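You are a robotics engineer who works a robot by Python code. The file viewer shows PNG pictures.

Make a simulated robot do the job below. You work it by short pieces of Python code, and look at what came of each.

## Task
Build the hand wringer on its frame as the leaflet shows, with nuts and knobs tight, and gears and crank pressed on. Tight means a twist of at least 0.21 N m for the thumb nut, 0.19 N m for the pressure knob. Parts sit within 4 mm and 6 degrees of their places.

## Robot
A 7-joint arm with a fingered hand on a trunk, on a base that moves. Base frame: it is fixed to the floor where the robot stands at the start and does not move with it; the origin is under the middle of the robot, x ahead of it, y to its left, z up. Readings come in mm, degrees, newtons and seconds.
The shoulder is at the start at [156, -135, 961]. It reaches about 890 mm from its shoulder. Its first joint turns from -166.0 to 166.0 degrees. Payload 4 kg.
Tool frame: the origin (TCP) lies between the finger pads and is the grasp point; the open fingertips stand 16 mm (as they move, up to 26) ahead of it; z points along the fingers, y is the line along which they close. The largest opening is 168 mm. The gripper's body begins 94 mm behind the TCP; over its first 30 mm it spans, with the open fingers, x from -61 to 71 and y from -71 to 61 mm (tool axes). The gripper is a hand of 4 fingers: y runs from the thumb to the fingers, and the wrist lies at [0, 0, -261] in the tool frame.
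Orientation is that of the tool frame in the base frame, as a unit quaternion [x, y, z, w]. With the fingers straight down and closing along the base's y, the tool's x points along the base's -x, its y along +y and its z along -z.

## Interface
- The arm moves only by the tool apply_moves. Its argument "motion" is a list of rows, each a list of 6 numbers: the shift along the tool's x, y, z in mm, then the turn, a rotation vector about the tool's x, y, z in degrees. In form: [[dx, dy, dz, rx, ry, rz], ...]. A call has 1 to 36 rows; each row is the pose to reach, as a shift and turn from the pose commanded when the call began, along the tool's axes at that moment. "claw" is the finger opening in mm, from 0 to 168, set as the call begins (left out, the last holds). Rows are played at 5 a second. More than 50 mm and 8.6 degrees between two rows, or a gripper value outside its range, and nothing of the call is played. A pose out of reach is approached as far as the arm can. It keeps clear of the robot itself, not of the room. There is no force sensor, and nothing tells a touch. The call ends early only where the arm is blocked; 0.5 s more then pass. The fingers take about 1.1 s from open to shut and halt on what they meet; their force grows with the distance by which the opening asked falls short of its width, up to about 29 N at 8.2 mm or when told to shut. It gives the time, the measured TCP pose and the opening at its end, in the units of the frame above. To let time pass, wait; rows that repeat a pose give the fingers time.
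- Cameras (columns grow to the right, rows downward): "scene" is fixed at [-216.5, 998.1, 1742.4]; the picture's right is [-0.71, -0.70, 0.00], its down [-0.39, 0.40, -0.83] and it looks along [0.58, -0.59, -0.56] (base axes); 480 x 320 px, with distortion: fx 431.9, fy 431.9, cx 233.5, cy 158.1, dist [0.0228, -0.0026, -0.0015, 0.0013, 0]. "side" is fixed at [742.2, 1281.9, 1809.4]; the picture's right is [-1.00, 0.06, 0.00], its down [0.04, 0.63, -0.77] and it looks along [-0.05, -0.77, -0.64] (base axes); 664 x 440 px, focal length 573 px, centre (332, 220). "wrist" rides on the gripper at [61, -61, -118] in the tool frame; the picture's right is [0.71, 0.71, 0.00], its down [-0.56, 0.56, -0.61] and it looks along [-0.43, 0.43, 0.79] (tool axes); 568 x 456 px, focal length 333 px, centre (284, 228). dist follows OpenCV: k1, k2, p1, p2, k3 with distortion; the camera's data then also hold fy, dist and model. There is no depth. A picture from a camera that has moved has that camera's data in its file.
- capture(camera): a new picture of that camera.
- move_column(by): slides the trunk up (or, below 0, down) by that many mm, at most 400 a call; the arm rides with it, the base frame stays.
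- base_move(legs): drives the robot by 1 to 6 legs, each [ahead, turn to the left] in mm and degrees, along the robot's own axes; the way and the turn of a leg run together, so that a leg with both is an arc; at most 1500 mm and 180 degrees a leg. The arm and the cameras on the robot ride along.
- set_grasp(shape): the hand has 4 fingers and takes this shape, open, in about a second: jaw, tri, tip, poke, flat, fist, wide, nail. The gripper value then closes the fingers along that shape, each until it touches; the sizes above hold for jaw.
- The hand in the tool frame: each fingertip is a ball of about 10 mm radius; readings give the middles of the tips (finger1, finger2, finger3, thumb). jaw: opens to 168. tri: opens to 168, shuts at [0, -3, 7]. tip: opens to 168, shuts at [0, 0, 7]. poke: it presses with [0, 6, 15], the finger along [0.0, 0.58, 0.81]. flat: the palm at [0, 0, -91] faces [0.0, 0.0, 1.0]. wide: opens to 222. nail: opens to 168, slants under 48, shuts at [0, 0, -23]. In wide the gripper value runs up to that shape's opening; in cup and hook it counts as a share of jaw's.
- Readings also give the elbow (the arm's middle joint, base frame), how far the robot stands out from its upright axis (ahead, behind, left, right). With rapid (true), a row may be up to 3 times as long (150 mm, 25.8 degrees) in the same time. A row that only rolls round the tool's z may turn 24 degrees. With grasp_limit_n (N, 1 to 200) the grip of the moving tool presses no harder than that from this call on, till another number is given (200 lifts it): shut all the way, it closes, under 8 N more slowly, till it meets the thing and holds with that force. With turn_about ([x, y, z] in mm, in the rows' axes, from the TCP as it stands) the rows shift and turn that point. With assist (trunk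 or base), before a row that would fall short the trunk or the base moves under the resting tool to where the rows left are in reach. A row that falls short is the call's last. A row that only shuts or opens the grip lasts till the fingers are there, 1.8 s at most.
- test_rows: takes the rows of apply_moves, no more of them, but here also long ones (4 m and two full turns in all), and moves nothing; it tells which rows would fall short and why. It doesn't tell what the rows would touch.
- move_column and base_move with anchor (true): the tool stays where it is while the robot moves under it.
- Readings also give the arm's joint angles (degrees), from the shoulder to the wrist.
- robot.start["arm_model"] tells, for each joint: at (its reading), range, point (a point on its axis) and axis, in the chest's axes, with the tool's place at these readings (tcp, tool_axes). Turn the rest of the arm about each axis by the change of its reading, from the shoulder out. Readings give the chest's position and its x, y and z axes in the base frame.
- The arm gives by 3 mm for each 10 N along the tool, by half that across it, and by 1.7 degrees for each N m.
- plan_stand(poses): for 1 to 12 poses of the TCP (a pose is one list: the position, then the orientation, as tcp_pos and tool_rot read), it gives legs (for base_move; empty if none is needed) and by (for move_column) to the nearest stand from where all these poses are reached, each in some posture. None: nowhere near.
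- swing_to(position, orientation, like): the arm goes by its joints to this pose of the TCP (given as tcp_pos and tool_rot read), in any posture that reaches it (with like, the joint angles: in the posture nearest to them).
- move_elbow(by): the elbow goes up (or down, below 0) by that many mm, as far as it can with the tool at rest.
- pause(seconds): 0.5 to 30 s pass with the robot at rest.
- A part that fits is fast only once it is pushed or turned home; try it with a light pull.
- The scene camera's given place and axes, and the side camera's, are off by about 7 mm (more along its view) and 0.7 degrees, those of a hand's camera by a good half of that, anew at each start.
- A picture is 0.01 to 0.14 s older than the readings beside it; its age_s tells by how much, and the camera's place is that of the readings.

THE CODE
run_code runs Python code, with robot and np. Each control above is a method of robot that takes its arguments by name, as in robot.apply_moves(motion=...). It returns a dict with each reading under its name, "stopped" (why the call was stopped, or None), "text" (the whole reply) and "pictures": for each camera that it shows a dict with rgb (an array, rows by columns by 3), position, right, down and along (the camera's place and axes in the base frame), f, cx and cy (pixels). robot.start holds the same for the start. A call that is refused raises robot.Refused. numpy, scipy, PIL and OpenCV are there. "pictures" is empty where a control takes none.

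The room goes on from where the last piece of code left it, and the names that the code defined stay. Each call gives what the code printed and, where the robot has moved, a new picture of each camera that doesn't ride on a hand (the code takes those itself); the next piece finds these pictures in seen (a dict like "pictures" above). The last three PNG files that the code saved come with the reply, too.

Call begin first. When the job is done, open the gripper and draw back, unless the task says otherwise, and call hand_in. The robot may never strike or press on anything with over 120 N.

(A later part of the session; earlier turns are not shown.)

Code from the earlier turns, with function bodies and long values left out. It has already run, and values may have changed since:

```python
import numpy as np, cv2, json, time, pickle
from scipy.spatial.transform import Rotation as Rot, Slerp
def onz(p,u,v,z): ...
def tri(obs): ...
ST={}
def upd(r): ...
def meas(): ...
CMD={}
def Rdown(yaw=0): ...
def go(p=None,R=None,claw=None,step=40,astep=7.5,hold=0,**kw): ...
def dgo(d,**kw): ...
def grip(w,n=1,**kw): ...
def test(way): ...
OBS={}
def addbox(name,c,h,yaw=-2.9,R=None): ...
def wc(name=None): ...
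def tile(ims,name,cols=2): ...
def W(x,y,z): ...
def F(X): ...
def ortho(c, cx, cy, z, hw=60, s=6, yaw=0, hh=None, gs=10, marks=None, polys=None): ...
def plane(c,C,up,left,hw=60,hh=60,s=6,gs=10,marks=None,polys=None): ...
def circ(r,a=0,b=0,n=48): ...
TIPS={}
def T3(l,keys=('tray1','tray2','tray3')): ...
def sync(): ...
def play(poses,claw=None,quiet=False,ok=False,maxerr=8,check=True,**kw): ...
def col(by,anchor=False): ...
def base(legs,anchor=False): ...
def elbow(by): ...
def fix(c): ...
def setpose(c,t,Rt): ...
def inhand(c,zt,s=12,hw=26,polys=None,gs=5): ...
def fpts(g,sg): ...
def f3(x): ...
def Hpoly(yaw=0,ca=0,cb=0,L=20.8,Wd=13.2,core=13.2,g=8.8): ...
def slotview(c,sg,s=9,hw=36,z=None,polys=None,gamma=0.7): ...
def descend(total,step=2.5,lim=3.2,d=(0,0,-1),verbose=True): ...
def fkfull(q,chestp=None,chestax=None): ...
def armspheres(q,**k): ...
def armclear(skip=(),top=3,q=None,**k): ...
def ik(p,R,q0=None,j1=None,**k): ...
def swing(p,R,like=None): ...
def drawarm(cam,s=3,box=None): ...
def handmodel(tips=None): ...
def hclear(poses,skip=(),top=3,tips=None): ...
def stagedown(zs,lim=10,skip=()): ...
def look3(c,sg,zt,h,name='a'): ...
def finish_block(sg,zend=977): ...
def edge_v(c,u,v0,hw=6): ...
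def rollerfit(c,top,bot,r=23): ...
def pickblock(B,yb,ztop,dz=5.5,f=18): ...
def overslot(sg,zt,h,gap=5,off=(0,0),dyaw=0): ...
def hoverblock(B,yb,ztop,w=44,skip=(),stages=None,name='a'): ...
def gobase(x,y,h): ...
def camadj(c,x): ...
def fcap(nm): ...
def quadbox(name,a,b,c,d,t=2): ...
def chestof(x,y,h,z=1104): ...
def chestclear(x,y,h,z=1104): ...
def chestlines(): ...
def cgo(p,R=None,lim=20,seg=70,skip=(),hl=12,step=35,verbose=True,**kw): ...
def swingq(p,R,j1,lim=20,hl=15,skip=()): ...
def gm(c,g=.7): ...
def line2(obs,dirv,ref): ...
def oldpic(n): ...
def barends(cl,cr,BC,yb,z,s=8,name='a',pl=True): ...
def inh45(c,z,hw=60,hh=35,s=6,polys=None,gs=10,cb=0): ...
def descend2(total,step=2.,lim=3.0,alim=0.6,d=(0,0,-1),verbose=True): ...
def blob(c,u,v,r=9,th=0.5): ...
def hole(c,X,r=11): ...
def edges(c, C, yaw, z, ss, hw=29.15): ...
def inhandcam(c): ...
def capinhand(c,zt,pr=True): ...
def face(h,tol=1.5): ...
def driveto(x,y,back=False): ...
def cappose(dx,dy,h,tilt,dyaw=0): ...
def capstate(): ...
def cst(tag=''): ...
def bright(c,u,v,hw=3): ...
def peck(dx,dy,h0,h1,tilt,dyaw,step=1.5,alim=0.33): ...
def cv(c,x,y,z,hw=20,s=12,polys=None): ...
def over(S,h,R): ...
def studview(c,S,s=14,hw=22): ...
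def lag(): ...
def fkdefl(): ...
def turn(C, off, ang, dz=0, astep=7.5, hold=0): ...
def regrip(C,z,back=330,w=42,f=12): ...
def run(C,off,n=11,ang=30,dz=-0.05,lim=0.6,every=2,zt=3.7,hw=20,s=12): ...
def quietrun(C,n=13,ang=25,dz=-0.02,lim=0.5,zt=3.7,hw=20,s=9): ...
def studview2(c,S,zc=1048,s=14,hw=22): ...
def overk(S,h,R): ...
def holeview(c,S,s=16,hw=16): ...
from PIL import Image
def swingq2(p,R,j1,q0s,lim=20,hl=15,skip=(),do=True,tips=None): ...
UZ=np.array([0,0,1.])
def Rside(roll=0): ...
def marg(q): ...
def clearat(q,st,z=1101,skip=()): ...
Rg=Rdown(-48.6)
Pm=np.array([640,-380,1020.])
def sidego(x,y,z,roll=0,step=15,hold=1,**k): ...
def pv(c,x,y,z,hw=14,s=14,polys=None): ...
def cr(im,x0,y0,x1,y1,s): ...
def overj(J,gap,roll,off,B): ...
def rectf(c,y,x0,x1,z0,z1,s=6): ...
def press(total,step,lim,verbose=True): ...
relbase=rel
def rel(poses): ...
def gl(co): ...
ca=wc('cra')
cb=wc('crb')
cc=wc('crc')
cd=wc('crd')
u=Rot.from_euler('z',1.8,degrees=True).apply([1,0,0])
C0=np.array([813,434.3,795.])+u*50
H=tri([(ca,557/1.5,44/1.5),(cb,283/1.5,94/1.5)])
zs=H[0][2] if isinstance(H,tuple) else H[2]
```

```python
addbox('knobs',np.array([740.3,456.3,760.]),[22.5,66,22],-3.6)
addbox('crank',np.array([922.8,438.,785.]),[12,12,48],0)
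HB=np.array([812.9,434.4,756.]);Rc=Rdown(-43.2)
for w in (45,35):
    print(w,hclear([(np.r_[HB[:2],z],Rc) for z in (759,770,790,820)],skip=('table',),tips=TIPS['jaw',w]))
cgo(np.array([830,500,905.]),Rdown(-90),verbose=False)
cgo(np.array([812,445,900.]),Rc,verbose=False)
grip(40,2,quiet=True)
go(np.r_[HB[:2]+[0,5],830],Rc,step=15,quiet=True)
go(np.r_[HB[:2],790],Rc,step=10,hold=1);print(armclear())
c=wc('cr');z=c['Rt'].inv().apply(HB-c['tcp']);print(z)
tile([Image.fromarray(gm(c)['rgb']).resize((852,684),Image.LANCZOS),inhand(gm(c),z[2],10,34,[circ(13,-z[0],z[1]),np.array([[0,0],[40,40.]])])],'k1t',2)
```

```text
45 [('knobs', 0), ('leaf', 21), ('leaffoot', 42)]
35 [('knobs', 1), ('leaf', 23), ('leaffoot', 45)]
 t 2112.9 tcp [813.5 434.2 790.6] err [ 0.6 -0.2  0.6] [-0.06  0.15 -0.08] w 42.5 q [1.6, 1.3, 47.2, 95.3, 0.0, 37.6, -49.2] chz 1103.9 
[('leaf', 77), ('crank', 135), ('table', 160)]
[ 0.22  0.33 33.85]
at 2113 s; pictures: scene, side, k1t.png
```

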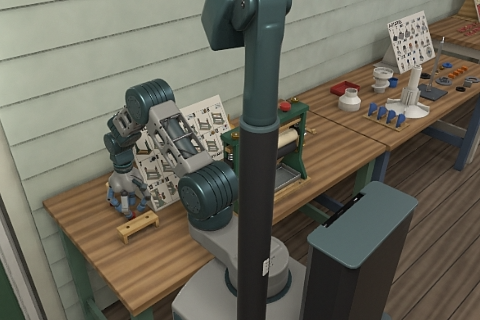

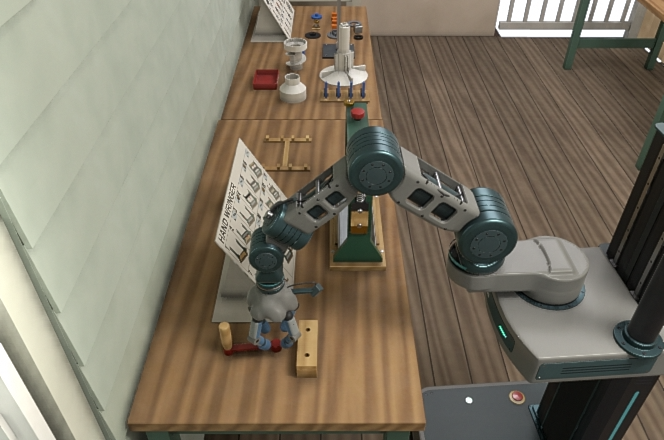

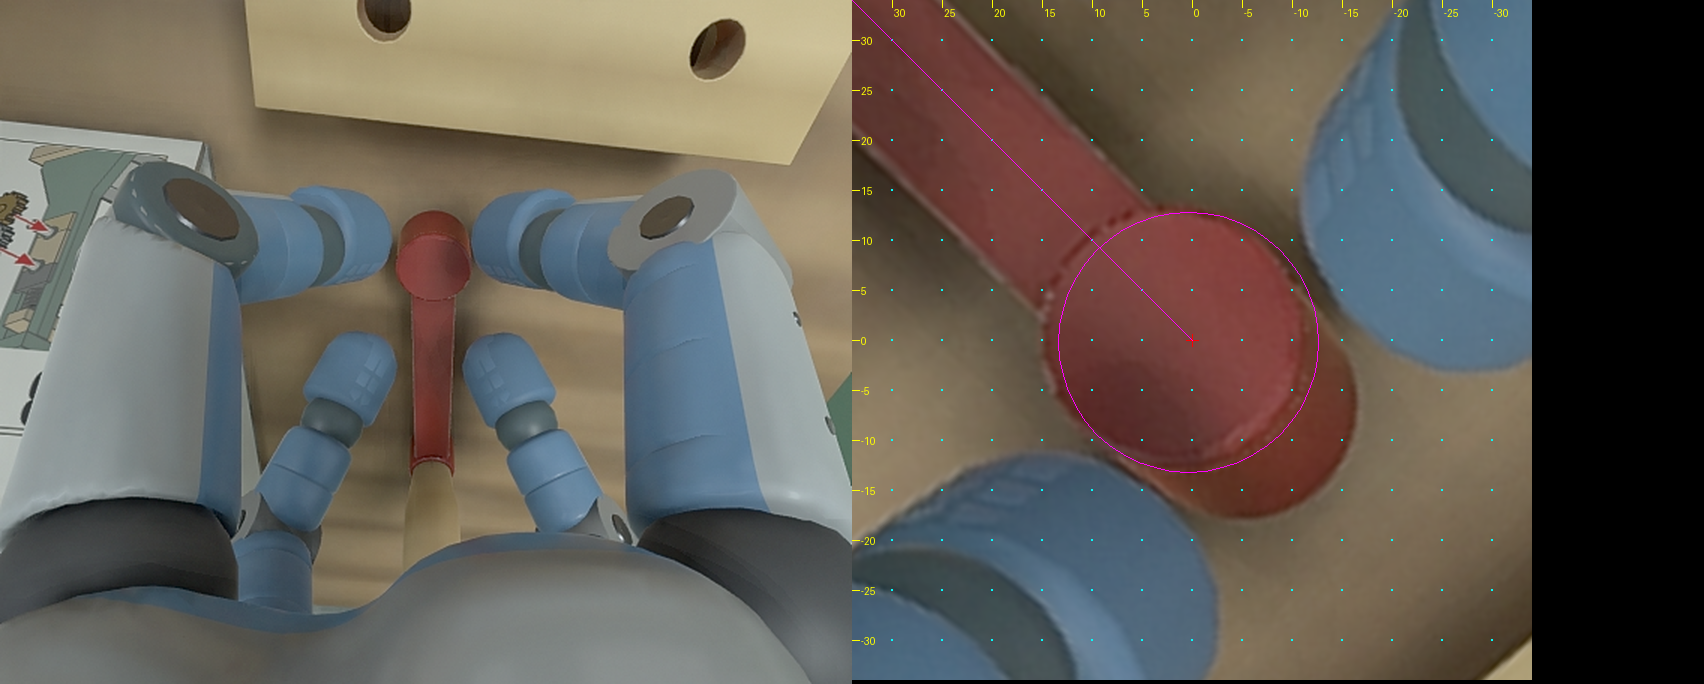

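```python
grip(36,2,quiet=True);print(ST['fingertips'])
Ph=HB[:2]+4.5*u[:2]+Rc.apply([0.6,0.6,0])[:2]
print(hclear([(np.r_[Ph,z],Rc) for z in (759.5,770)],skip=('table',),tips=TIPS['jaw',35]))
go(np.r_[Ph,778],Rc,step=6,hold=1,quiet=True)
c1=wc('cr')
ok=descend2(18,2.,lim=2.5,alim=0.6)
c=wc('cr');z=c['Rt'].inv().apply(HB-c['tcp']);print(z,ST['fingertips'])
tile([Image.fromarray(gm(c)['rgb']).resize((852,684),Image.LANCZOS),inhand(gm(c),z[2],10,34,[circ(13,-z[0],z[1]),np.array([[0,0],[40,40.]])])],'k1t',2)
```

```text
[[25.1, 0.3, 5.6], [0.0, 25.0, 5.4], [-24.6, -0.6, 5.4], [-0.6, -26.9, 7.0]]
[('knobs', 5), ('leaf', 24), ('crank', 44)]
[203.1  436.69 775.2 ] [-1.01 -1.05 -0.8 ] [-0.04  0.25 -0.08] 35.0
[204.14 437.76 773.3 ] [ 0.03  0.01 -0.7 ] [-0.04  0.25 -0.08] 35.0
[204.63 437.99 771.2 ] [ 0.52  0.24 -0.8 ] [-0.07  0.14 -0.08] 35.0
[204.53 437.98 770.  ] [0.42 0.24 0.  ] [-0.04  0.25 -0.08] 35.0
[203.38 438.81 768.6 ] [-0.74  1.07  0.6 ] [-0.07  0.14 -0.08] 35.0
[202.3  438.35 765.8 ] [-1.81  0.6  -0.2 ] [-0.04  0.25 -0.08] 35.0
[202.38 438.75 763.4 ] [-1.73  1.01 -0.6 ] [-0.04  0.25 -0.08] 35.0
[203.08 438.7  760.8 ] [-1.03  0.95 -1.2 ] [-0.04  0.25 -0.08] 35.0
[204.35 439.27 760.3 ] [0.24 1.53 0.3 ] [-0.04  0.25 -0.08] 35.0
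[ 1.33 -4.02  4.29] [[27.0, 0.1, 6.8], [-0.3, 27.0, 6.3], [-26.3, 0.4, 6.6], [-0.4, -27.8, 6.8]]
at 2120 s; pictures: scene, side, k1t.png
```

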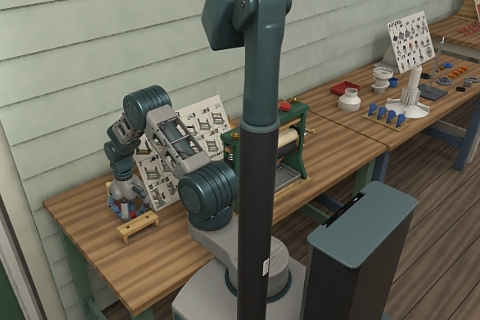

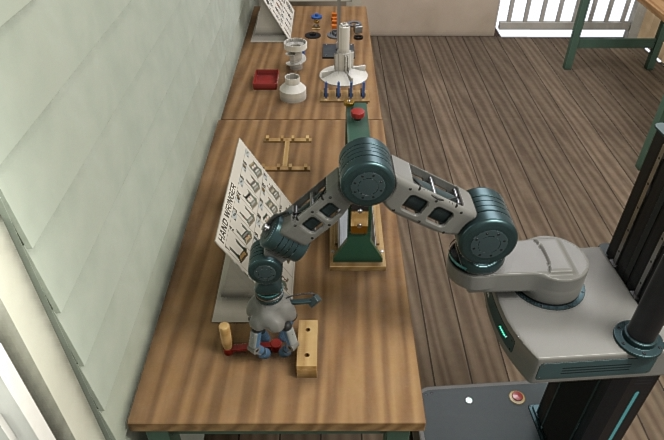

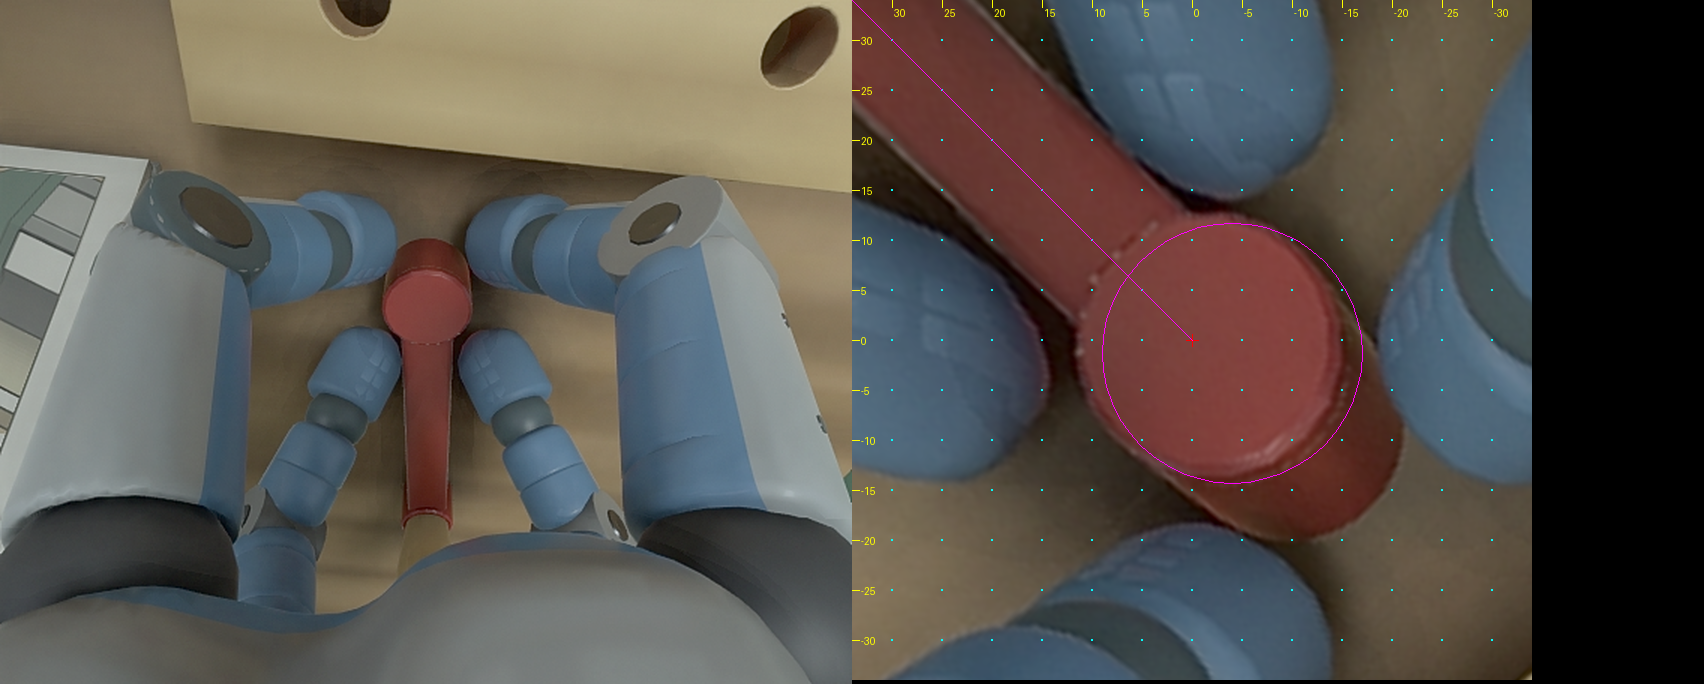

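```python
go(np.r_[Ph,759],Rc,quiet=True)
grip(0,4,grasp_limit_n=20);print(ST['fingertips'])
ca=wc('cr')
ok=descend2(12,3.,lim=4,alim=1.2,d=(0.3,0,1));print(ST['fingertips'])
c=wc('cr')
tile([Image.fromarray(gm(k)['rgb']).resize((852,684),Image.LANCZOS) for k in (ca,c)]+[inhand(gm(k),2,10,34,[circ(13,0,0),np.array([[0,0],[40,40.]])]) for k in (ca,c)],'k1t',2)
```

```text
t 2121.4 tcp [817.4 437.  760.1] err [0.03 1.61 1.1 ] [-0.02  0.26 -0.08] w 25.5 q [1.5, 1.1, 52.7, 92.4, 0.0, 34.9, -48.9] chz 1103.9 
[[20.1, 0.6, 5.5], [0.1, 20.9, 6.5], [-20.2, -0.2, 6.4], [0.1, -20.2, 5.7]]
[202.95 435.98 761.2 ] [-2.07 -1.82 -0.8 ] [-0.04  0.25 -0.08] 25.8
[205.55 437.64 764.5 ] [-0.36 -0.21 -0.5 ] [-0.04  0.25  0.02] 25.9
[206.   436.77 767.4 ] [-0.8  -1.14 -0.6 ] [-0.15  0.29  0.02] 25.9
[206.4  436.89 770.3 ] [-1.31 -1.07 -0.7 ] [-0.04  0.25  0.02] 25.9
[[20.1, 0.6, 5.5], [0.1, 20.9, 6.5], [-20.2, -0.2, 6.4], [-0.4, -18.8, 4.4]]
at 2124 s; pictures: scene, side, k1t.png
```

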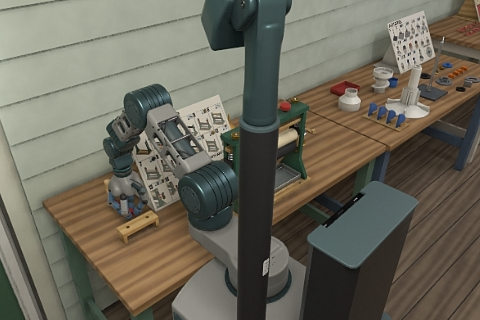

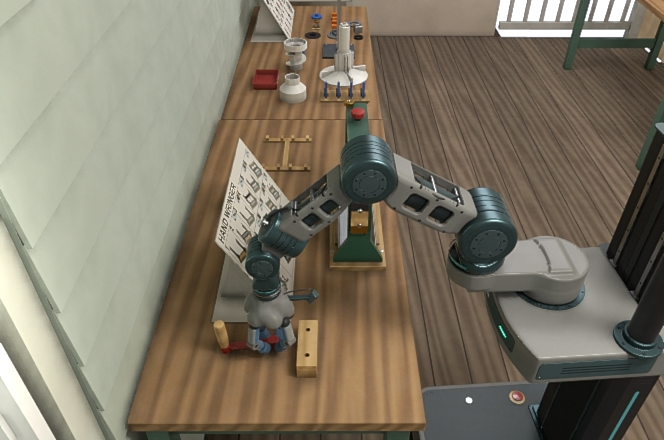

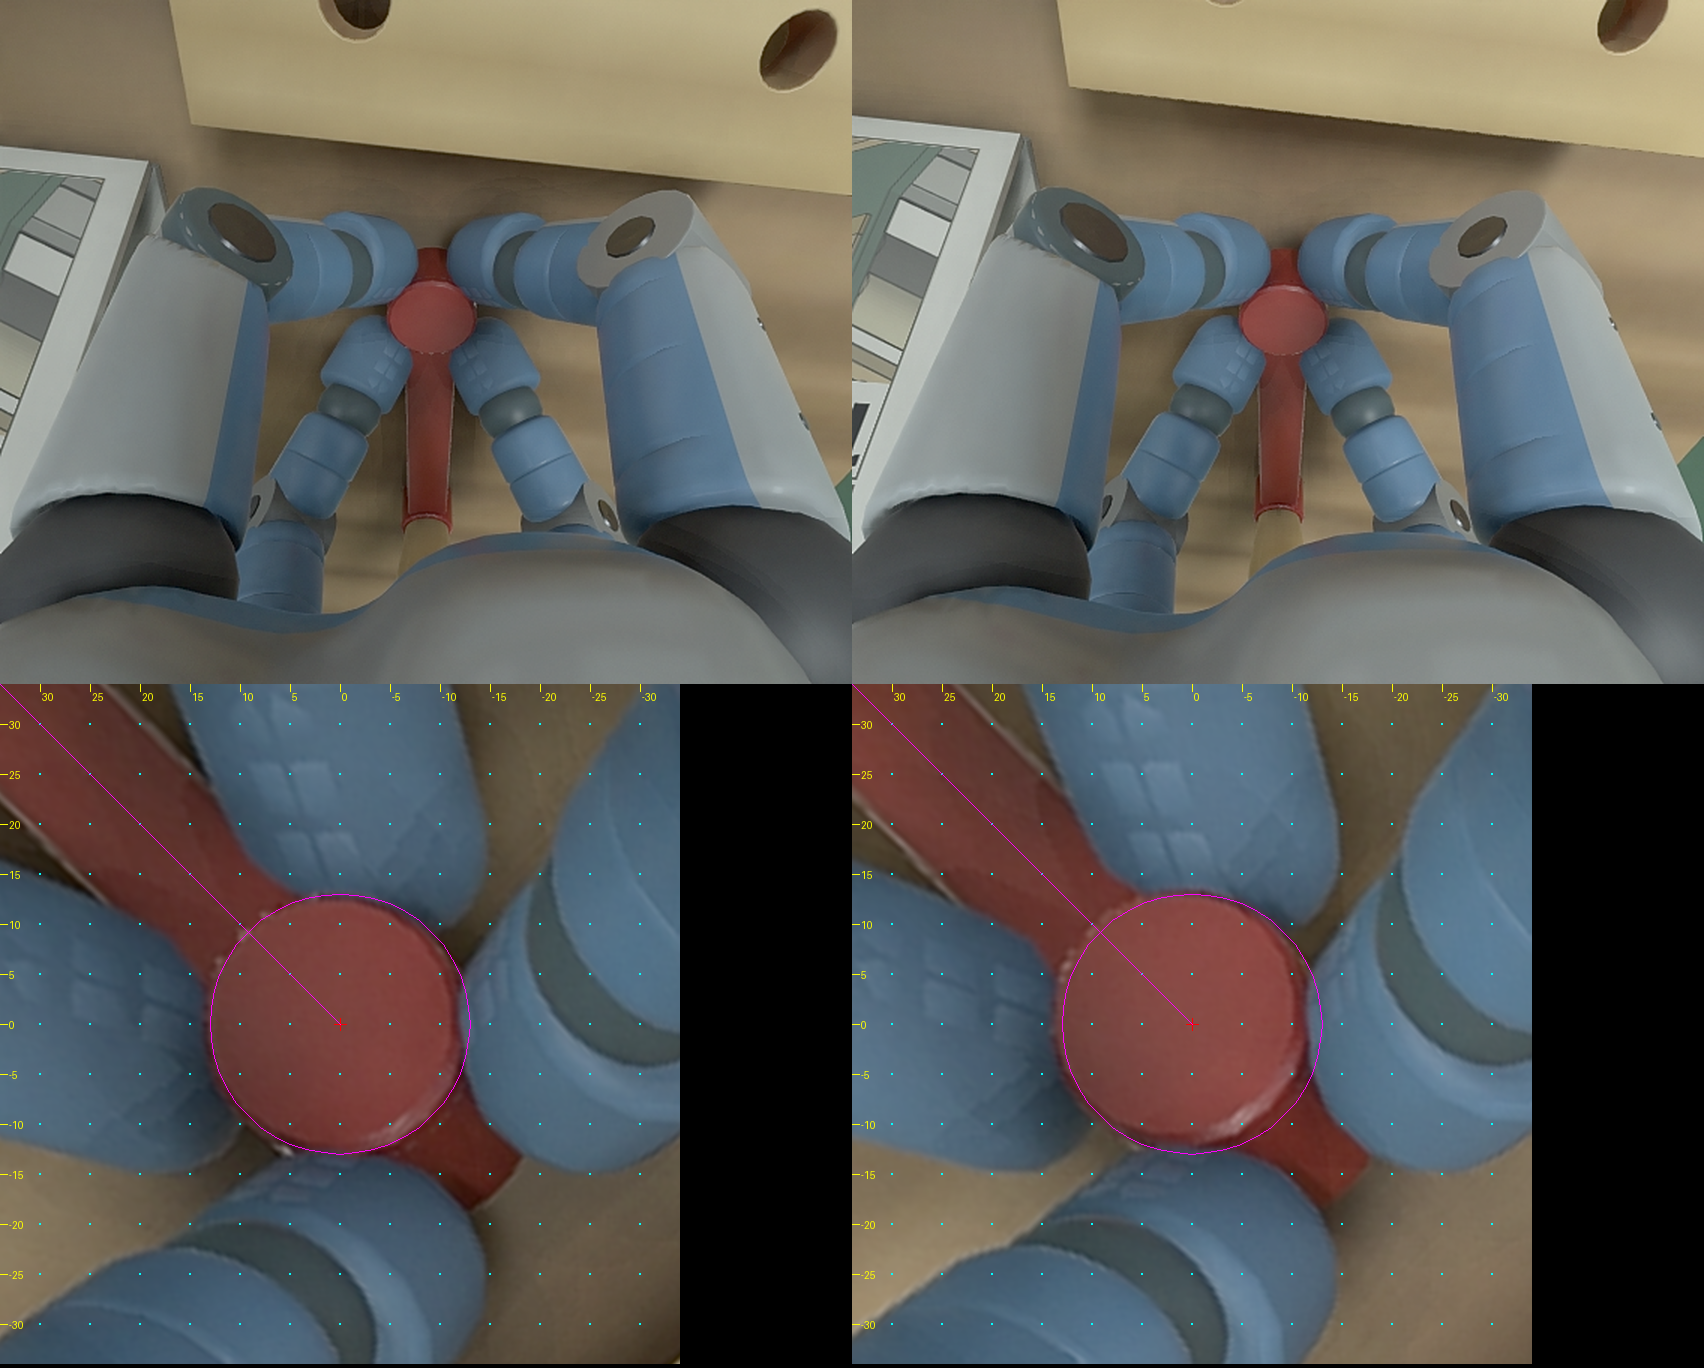

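```python
def farv(c):
    im=Image.fromarray(gm(c)['rgb']).crop((255,310,315,370)).resize((360,360),Image.BICUBIC);return im
ims=[farv(ca),farv(c)]
upd(robot.pause(seconds=3));c2=wc('cr');ims.append(farv(c2))
grip(0,3,grasp_limit_n=29);c3=wc('cr');ims.append(farv(c3))
dgo([2,0,10],quiet=True);upd(robot.pause(seconds=3));c4=wc('cr');ims.append(farv(c4))
print(ST['fingertips'],ST['grip_width'])
tile(ims,'k1t',5)
```

```text
t 2128.2 tcp [821.7 435.5 771.7] err [0.73 0.11 0.7 ] [-0.04 -0.11  0.13] w 25.9 q [1.6, 1.1, 51.2, 92.2, 0.0, 36.4, -49.0] chz 1103.9 
[[18.9, -0.2, 4.9], [0.8, 19.3, 5.6], [-20.3, -0.3, 4.9], [-0.4, -18.8, 4.4]] 26.4
at 2132 s; pictures: scene, side, k1t.png
```

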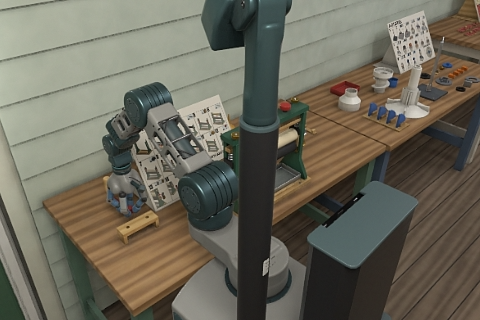

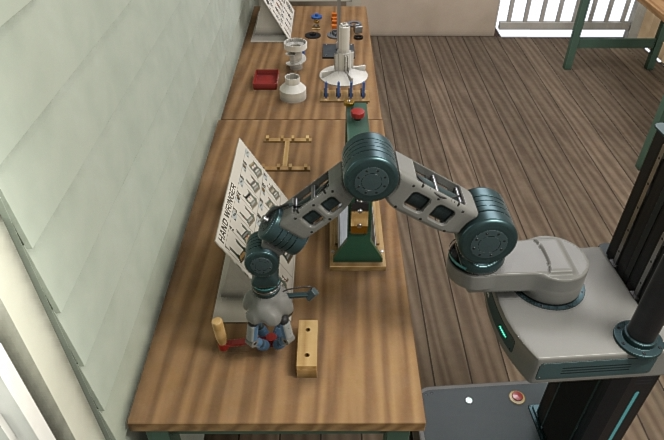

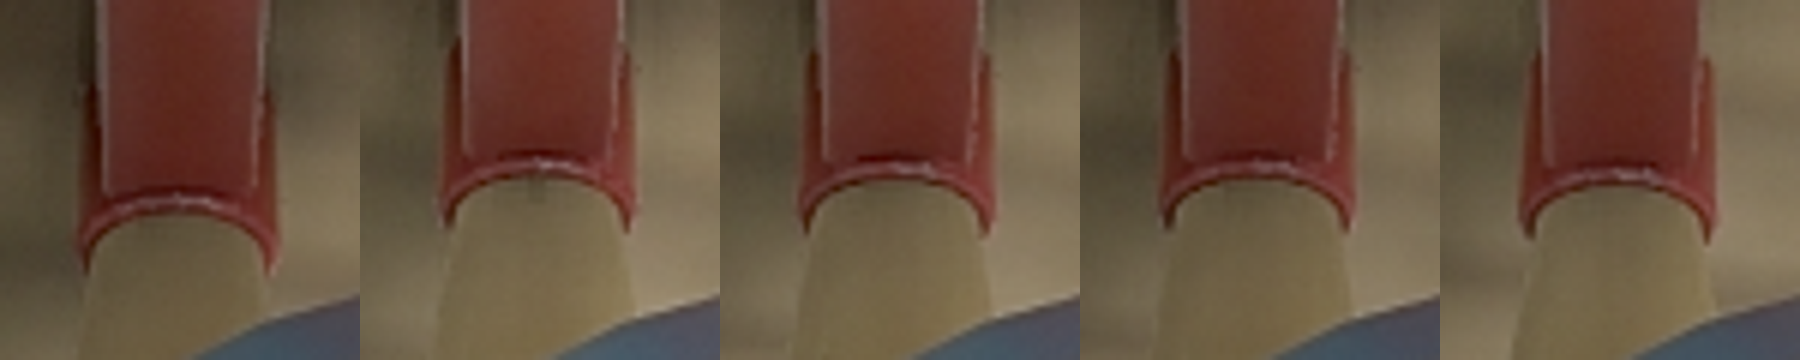

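```python
go(np.array([826,445,830.]),Rc,step=12,quiet=True)
go(np.array([822,460,900.]),Rc,step=18,quiet=True)
OBS.pop('crank')
cgo(np.array([770,480,990.]),Rc,step=22)
c=wc('cr');ims=[farv(c)]
base([[-28,0]])
cgo(relbase(520,0,1080),Rc,step=22)
swingq2(relbase(420,-60,1160),Rdown(-48.6),10,[10,0,-20,100,0,95,-50])
c=wc('cr');ims.append(farv(c));print(ST['grip_width'])
tile(ims+[inhand(gm(c),2,8,22,[circ(13,0,0),np.array([[0,0],[40,40.]])])],'k1t',3)
```

```text
[797.  470.5 943.8] [-3.2, 3.0, 24.5, 97.7, 0.1, 57.8, -46.1] [('table', 161)] ('leaf', 60)
[771.2 480.8 989.3] [-4.1, 2.7, 15.6, 101.0, 0.2, 63.4, -45.0] [('table', 161)] ('leaf', 95)
base t 2138.7 tcp [742.7 479.1 988.9] err [ 0.45 -0.02 -1.1 ] [-0.03  0.02 -0.05] w 25.5 q [-4.0, 2.7, 15.7, 100.9, 0.1, 63.4, -45.0] chz 1104.2 
[139.9, 455.3, 0.5]
[ 701.   470.4 1031.2] [-3.3, 3.0, 4.1, 107.0, 0.1, 68.8, -46.0] [('table', 175)] ('leaf', 154)
[ 659.6  458.7 1079.1] [-2.1, 3.2, -6.4, 109.2, 0.2, 77.2, -47.5] [('table', 174)] ('leaf', 203)
plan [ 10.  -1. -26. 110.   0.  96. -50.] ('table', 174) ('nutL', 204) mid [ 634.  439. 1106.] [ 614.  426. 1124.] [ 592.  413. 1140.]
swing t 2142.3 tcp [ 559.6  398.7 1160.1] err [-0.9 -0.3  0.1] [-0.09 -0.21  0.08] w 26.1 q [9.5, -0.6, -26.2, 110.3, 0.3, 95.7, -50.1] chz 1104.7 
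[('table', 175), ('nutL', 224), ('cap', 229)] [9.5, -0.6, -26.2, 110.3, 0.3, 95.7, -50.1]
26.1
at 2142 s; pictures: scene, side, k1t.png
```

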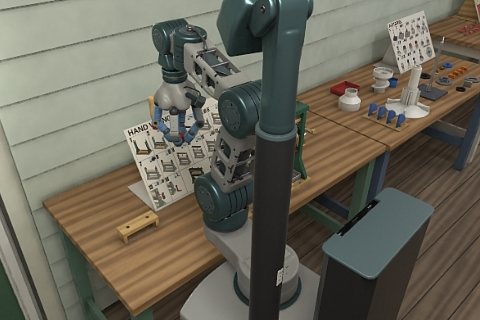

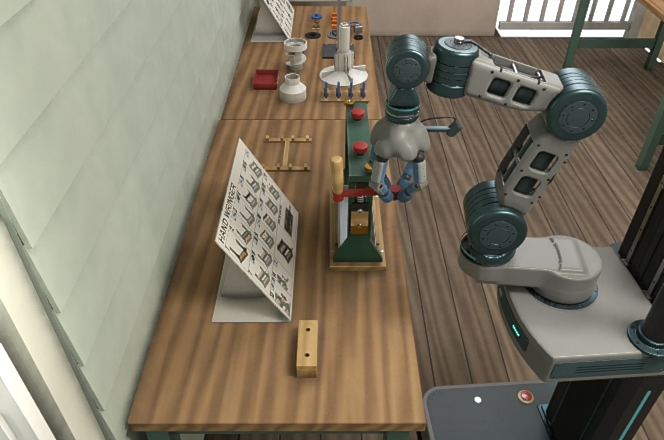

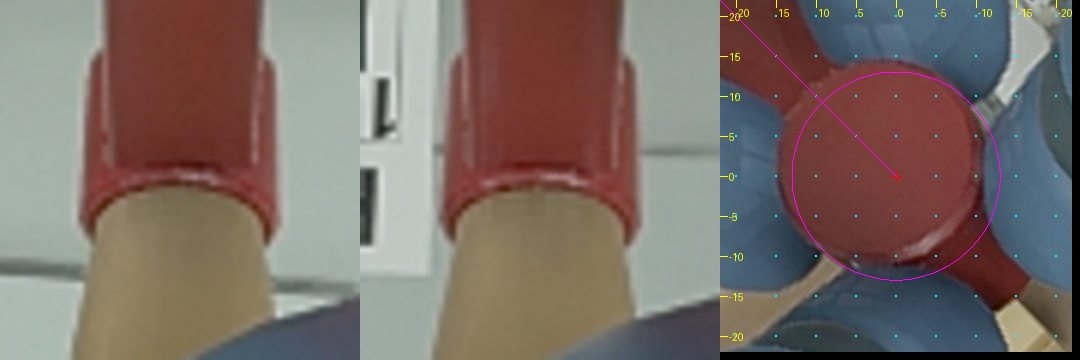

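```python
driveto(148,-243);print(ST['robot x, y, heading'],ST['stopped'])
face(0);print(ST['robot x, y, heading'],ST['stopped'],ST['chest position'],meas()[0],ST['joint angles'],ST['grip_width'])
d=202-ST['robot x, y, heading'][0]
swingq2(Pm-[d,0,0],Rg,25,[25,-6,-16,130,0,66,-59])
base([[d,0]]);print(ST['robot x, y, heading'],armclear())
c=wc('cr');print(ST['grip_width'],ST['fingertips'])
tile([farv(c),inhand(gm(c),2,8,22,[circ(13,0,0),np.array([[0,0],[40,40.]])])],'k1t',3)
# path of the crank's far end in the coming swing
q1=swingq2(W(0,-305,915),Rside(0),30,[30,39,71,120,-66,63,18],do=False);qa=np.array(ST['joint angles'])
for s in np.linspace(0,1,6):
    J,A_,t,TR=fkfull(qa+(q1-qa)*s);print(np.round(F(t+TR@np.array([-85,85,20.]))),np.round(F(t+TR@np.array([-85,85,-75.]))))
```

```text
base t 2147.3 tcp [  72.9   34.8 1160.8] err [0.4 0.3 0.8] [ 0.08  0.12 -0.08] w 25.5 q [9.6, -0.8, -25.9, 110.1, 0.8, 95.8, -50.5] chz 1104.7 
[137.8, 457.1, -91.2]
base t 2148.7 tcp [  87.5   32.4 1159. ] err [ 0.38 -0.1  -1.  ] [ 0.01 -0.02  0.05] w 25.5 q [9.6, -0.8, -25.9, 110.1, 0.8, 95.8, -50.5] chz 1104.7 
[139.0, 454.6, -89.2]
base t 2153.3 tcp [ 102.3 -682.5 1160.1] err [ 0.74 -0.62  0.1 ] [0.12 0.02 0.  ] w 25.0 q [9.6, -0.8, -25.9, 110.1, 0.8, 95.8, -50.5] chz 1104.6 
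[152.8, -259.7, -88.7]
[152.8, -259.7, -88.7] None
base t 2158.1 tcp [ 571.2 -318.7 1160.2] err [-0.3   1.43  0.2 ] [0.07 0.03 0.12] w 25.0 q [9.6, -0.8, -25.9, 110.1, 0.8, 95.9, -50.6] chz 1104.6 
[152.5, -261.4, -0.3]
[152.5, -261.4, -0.3] None [152.9, -260.9, 1104.6] [ 571.2 -318.7 1160.2] [9.6, -0.8, -25.9, 110.1, 0.8, 95.9, -50.6] 25.0
plan [ 25. -13. -17. 132.  -0.  66. -53.] ('cap', 126) ('nutR', 147) mid [ 587. -339. 1121.] [ 593. -352. 1090.] [ 594. -365. 1060.]
swing t 2159.4 tcp [ 590.4 -379.2 1020.1] err [-0.1  0.8  0.1] [0.   0.   0.08] w 25.8 q [25.0, -12.9, -16.9, 131.4, -0.2, 65.5, -53.5] chz 1105.2 
[('table', 154), ('cap', 158), ('postR', 171)] [25.0, -12.9, -16.9, 131.4, -0.2, 65.5, -53.5]
base t 2161.0 tcp [ 638.5 -379.3 1019.8] err [-0.12 -0.05 -0.2 ] [0.08 0.05 0.02] w 25.7 q [25.0, -12.9, -17.0, 131.4, -0.1, 65.5, -53.5] chz 1104.5 
[197.9, -258.2, -0.1]
[197.9, -258.2, -0.1] [('cap', 123), ('postR', 138), ('table', 141)]
25.7 [[18.5, -0.7, 5.5], [0.8, 19.3, 5.6], [-19.3, -0.7, 4.4], [0.4, -18.4, 5.7]]
plan [ 30.  40.  70. 120. -67.  64.  19.] ('nb', 91) ('j1', 82) mid [ 608. -374.  942.] [ 580. -352.  905.] [ 564. -322.  894.]
[ 195. -386. 1000.] [ 195. -386. 1095.]
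[ 163. -411.  913.] [ 184. -428. 1004.]
[ 112. -412.  840.] [ 144. -454.  919.]
[  56. -386.  793.] [  90. -453.  851.]
[  16. -338.  777.] [  37. -425.  808.]
[   0. -285.  795.] [   0. -380.  795.]
at 2161 s; pictures: scene, side, k1t.png
```

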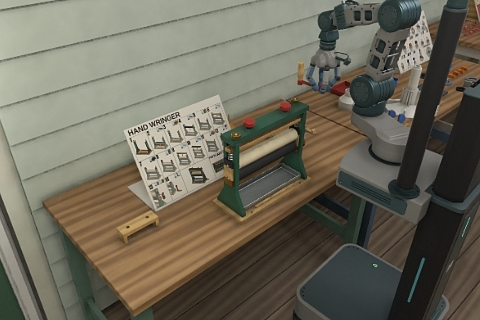

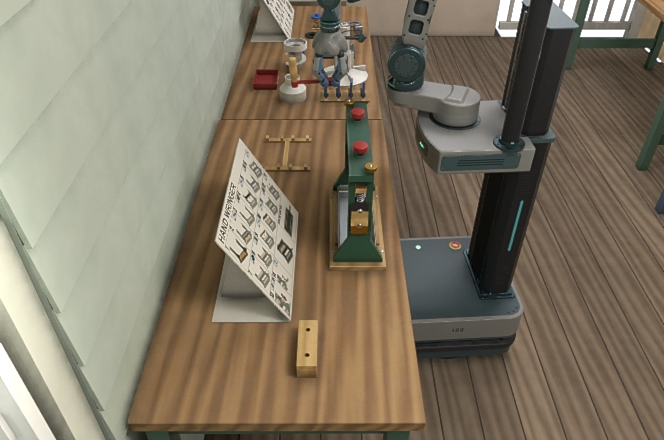

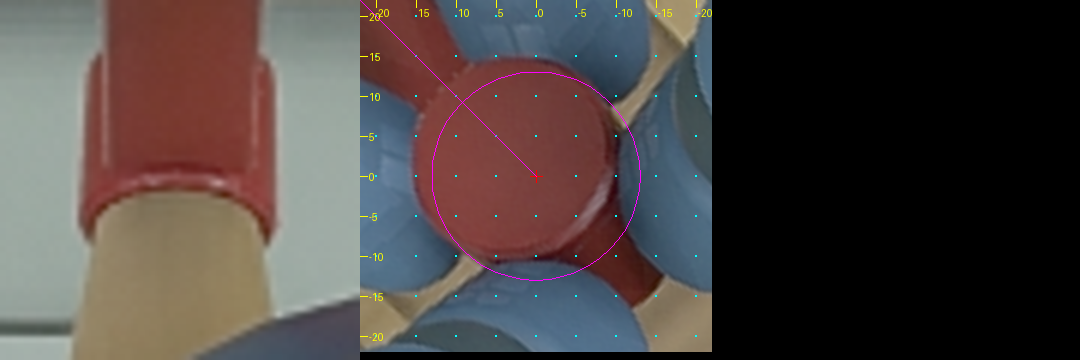

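```python
try:
    swingq2(W(0,-305,928),Rside(0),30,[30,39,71,120,-66,63,18])
except robot.Refused as e:
    print('refused',e);swingq2(W(0,-305,918),Rside(0),30,[30,39,71,120,-66,63,18])
sidego(0,-280,892,0)
c=wc('cr');print(ST['grip_width'],ST['fingertips'])
tile([farv(c),inhand(gm(c),2,12,22,[circ(13,0,0),np.array([[0,0],[40,40.]])]),Image.fromarray(gm(c)['rgb'])],'k1t',3)
```

```text
plan [ 30.  40.  68. 122. -68.  65.  21.] ('nb', 92) ('j1', 84) mid [ 606. -372.  944.] [ 578. -349.  910.] [ 563. -319.  902.]
refused it found no way there; nothing moved
plan [ 30.  40.  70. 121. -67.  64.  20.] ('nb', 91) ('j1', 82) mid [ 607. -374.  942.] [ 580. -352.  906.] [ 564. -322.  896.]
Traceback (most recent call last):
  File "code290", line 4, in <module>
    print('refused',e);swingq2(W(0,-305,918),Rside(0),30,[30,39,71,120,-66,63,18])
                       ~~~~~~~^^^^^^^^^^^^^^^^^^^^^^^^^^^^^^^^^^^^^^^^^^^^^^^^^^^^
  File "code220", line 12, in swingq2
    swing(p,R,q);print(armclear(skip=skip),ST['joint angles'])
    ~~~~~^^^^^^^
Refused: it found no way there; nothing moved
at 2161 s; pictures: scene, side
```

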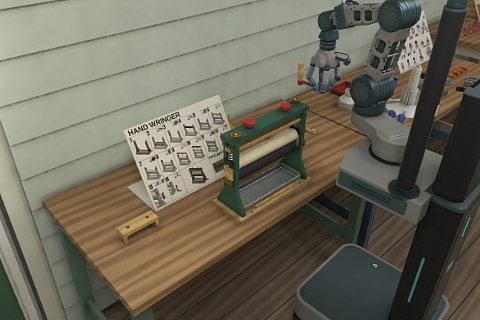

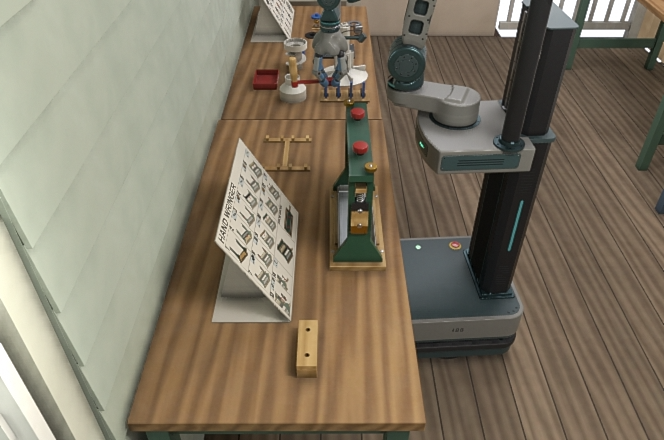

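```python
qa=np.array(ST['joint angles']);q1,_=ik(W(0,-305,915),Rside(0),np.array([30,39,71,120,-66,63,18.]),30)
PS=[]
for s in np.linspace(0,1,13)[1:]:
    J,A_,t,TR=fkfull(qa+(q1-qa)*s);t=np.array(t);t[2]=max(t[2],915);PS.append((t,Rot.from_matrix(TR)))
PS[-1]=(W(0,-305,915),Rside(0))
print([np.round(F(p)).tolist() for p,_ in PS])
print(test(PS))
print(hclear(PS,tips=TIPS['jaw',25]))
```

```text
[[68.0, -387.0, 995.0], [59.0, -387.0, 971.0], [48.0, -385.0, 950.0], [37.0, -380.0, 932.0], [25.0, -372.0, 917.0], [15.0, -363.0, 915.0], [6.0, -352.0, 915.0], [-1.0, -340.0, 915.0], [-4.0, -329.0, 915.0], [-5.0, -319.0, 915.0], [-4.0, -310.0, 915.0], [-0.0, -305.0, 915.0]]
every row is in reach
fingertips at the last pose, as now bent (base frame): [[582.0, -289.0, 928.0], [583.0, -289.0, 901.0], [556.0, -288.0, 901.0], [557.0, -288.0, 928.0]]
[('j1', 81), ('j2', 95), ('gear1', 100)]
at 2161 s; pictures: scene, side
```

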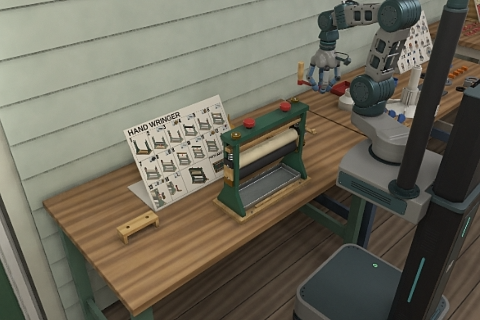

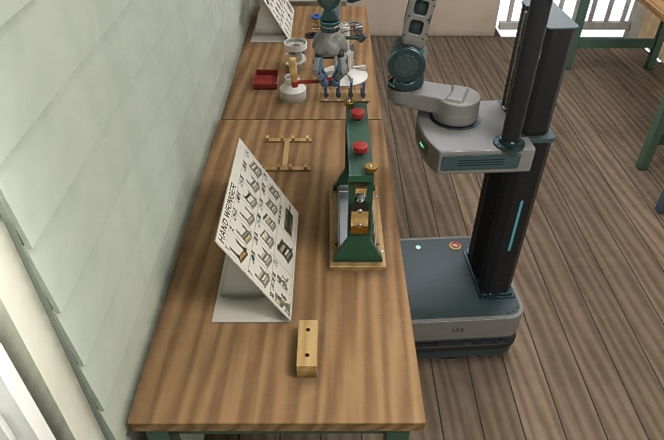

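```python
for p,Rr in PS:
    go(p,Rr,step=15,astep=5,quiet=True);a=armclear(top=2);print(np.round(F(meas()[0])),ST['joint angles'],ST['chest position'][2],a)
    if a[0][1]<45: break
c=wc('cr');print(ST['grip_width'],ST['fingertips'])
tile([farv(c),inhand(gm(c),2,12,22,[circ(13,0,0),np.array([[0,0],[40,40.]])]),Image.fromarray(gm(c)['rgb'])],'k1t',3)
```

```text
[  70. -389.  994.] [25.7, -8.9, -8.9, 130.0, -5.7, 65.3, -47.1] 1104.5 [('cap', 124), ('postR', 139)]
[  59. -388.  972.] [26.1, -4.8, -2.4, 129.6, -11.0, 65.0, -41.3] 1104.6 [('cap', 124), ('postR', 139)]
[  49. -385.  950.] [26.5, 0.1, 5.0, 128.5, -17.1, 65.0, -35.0] 1104.6 [('cap', 125), ('postR', 140)]
[  35. -379.  932.] [26.7, 4.7, 12.4, 127.6, -22.2, 65.1, -29.3] 1104.6 [('cap', 125), ('postR', 139)]
[  26. -371.  915.] [26.7, 9.6, 19.9, 126.7, -27.9, 64.8, -23.2] 1104.5 [('cap', 124), ('postR', 139)]
[  15. -362.  914.] [26.8, 15.1, 25.4, 125.8, -35.0, 66.4, -15.8] 1104.5 [('cap', 124), ('postR', 139)]
[   5. -353.  914.] [26.9, 19.9, 31.0, 125.2, -41.5, 67.4, -8.5] 1104.5 [('cap', 125), ('postR', 140)]
[  -1. -340.  915.] [27.6, 24.2, 37.8, 124.9, -47.7, 67.3, -1.6] 1104.5 [('nb', 126), ('cap', 127)]
[  -4. -328.  914.] [28.5, 27.7, 44.9, 124.5, -53.3, 66.5, 4.6] 1104.5 [('nb', 106), ('cap', 131)]
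[  -3. -317.  915.] [29.8, 30.5, 52.7, 124.1, -58.0, 65.0, 9.8] 1104.6 [('nb', 96), ('cap', 135)]
[  -3. -311.  916.] [31.5, 32.7, 61.3, 123.0, -62.3, 63.7, 14.7] 1104.6 [('nb', 90), ('cap', 140)]
[   1. -305.  916.] [33.5, 34.7, 70.4, 121.2, -66.7, 62.3, 19.2] 1104.6 [('nb', 91), ('table', 118)]
24.7 [[18.5, -0.7, 5.5], [0.8, 19.3, 5.6], [-19.3, -0.7, 4.4], [0.6, -18.0, 5.7]]
at 2174 s; pictures: scene, side, k1t.png
```

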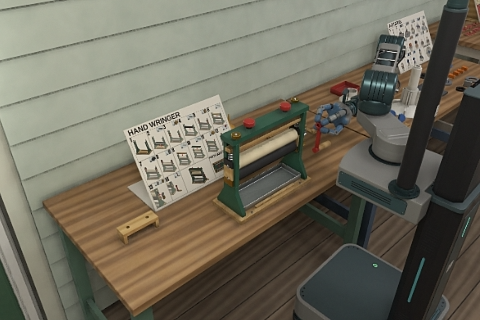

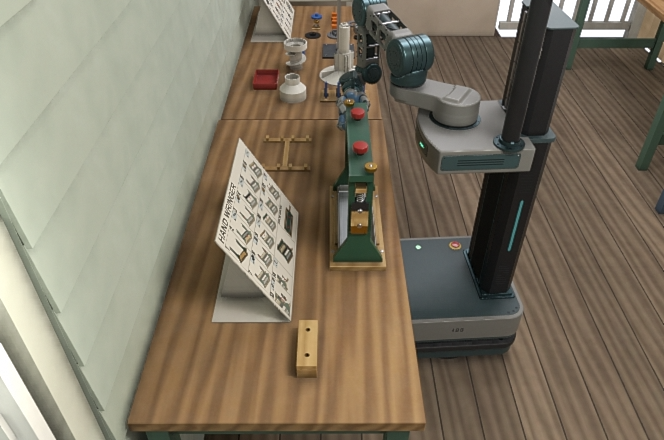

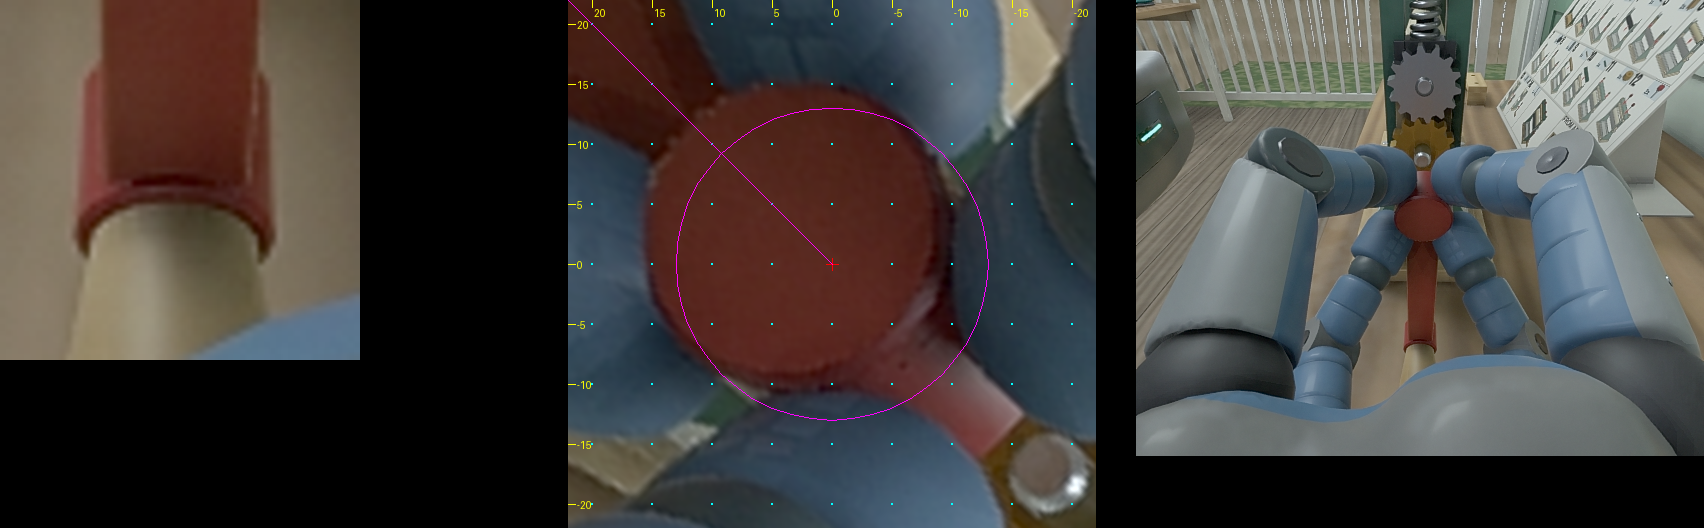

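```python
from PIL import ImageDraw
def zoomraw(c,box,s,g=0.55):
    im=Image.fromarray(gm(c,g)['rgb']).crop(box).resize(((box[2]-box[0])*s,(box[3]-box[1])*s),Image.BICUBIC);d=ImageDraw.Draw(im)
    for x in range((box[0]+9)//10*10,box[2],10):
        d.text(((x-box[0]+.5)*s,0),str(x),fill='yellow')
        for y in range((box[1]+9)//10*10,box[3],10):
            X=(x-box[0]+.5)*s;Y=(y-box[1]+.5)*s;d.ellipse((X-1,Y-1,X+1,Y+1),fill='cyan')
    for y in range((box[1]+9)//10*10,box[3],10): d.text((0,(y-box[1]+.5)*s),str(y),fill='yellow')
    return im
cnow=c
tile([zoomraw(k,(205,140,370,365),6) for k in (ca,cnow)],'k1t',2)
```

```text
at 2174 s; pictures: k1t.png
```

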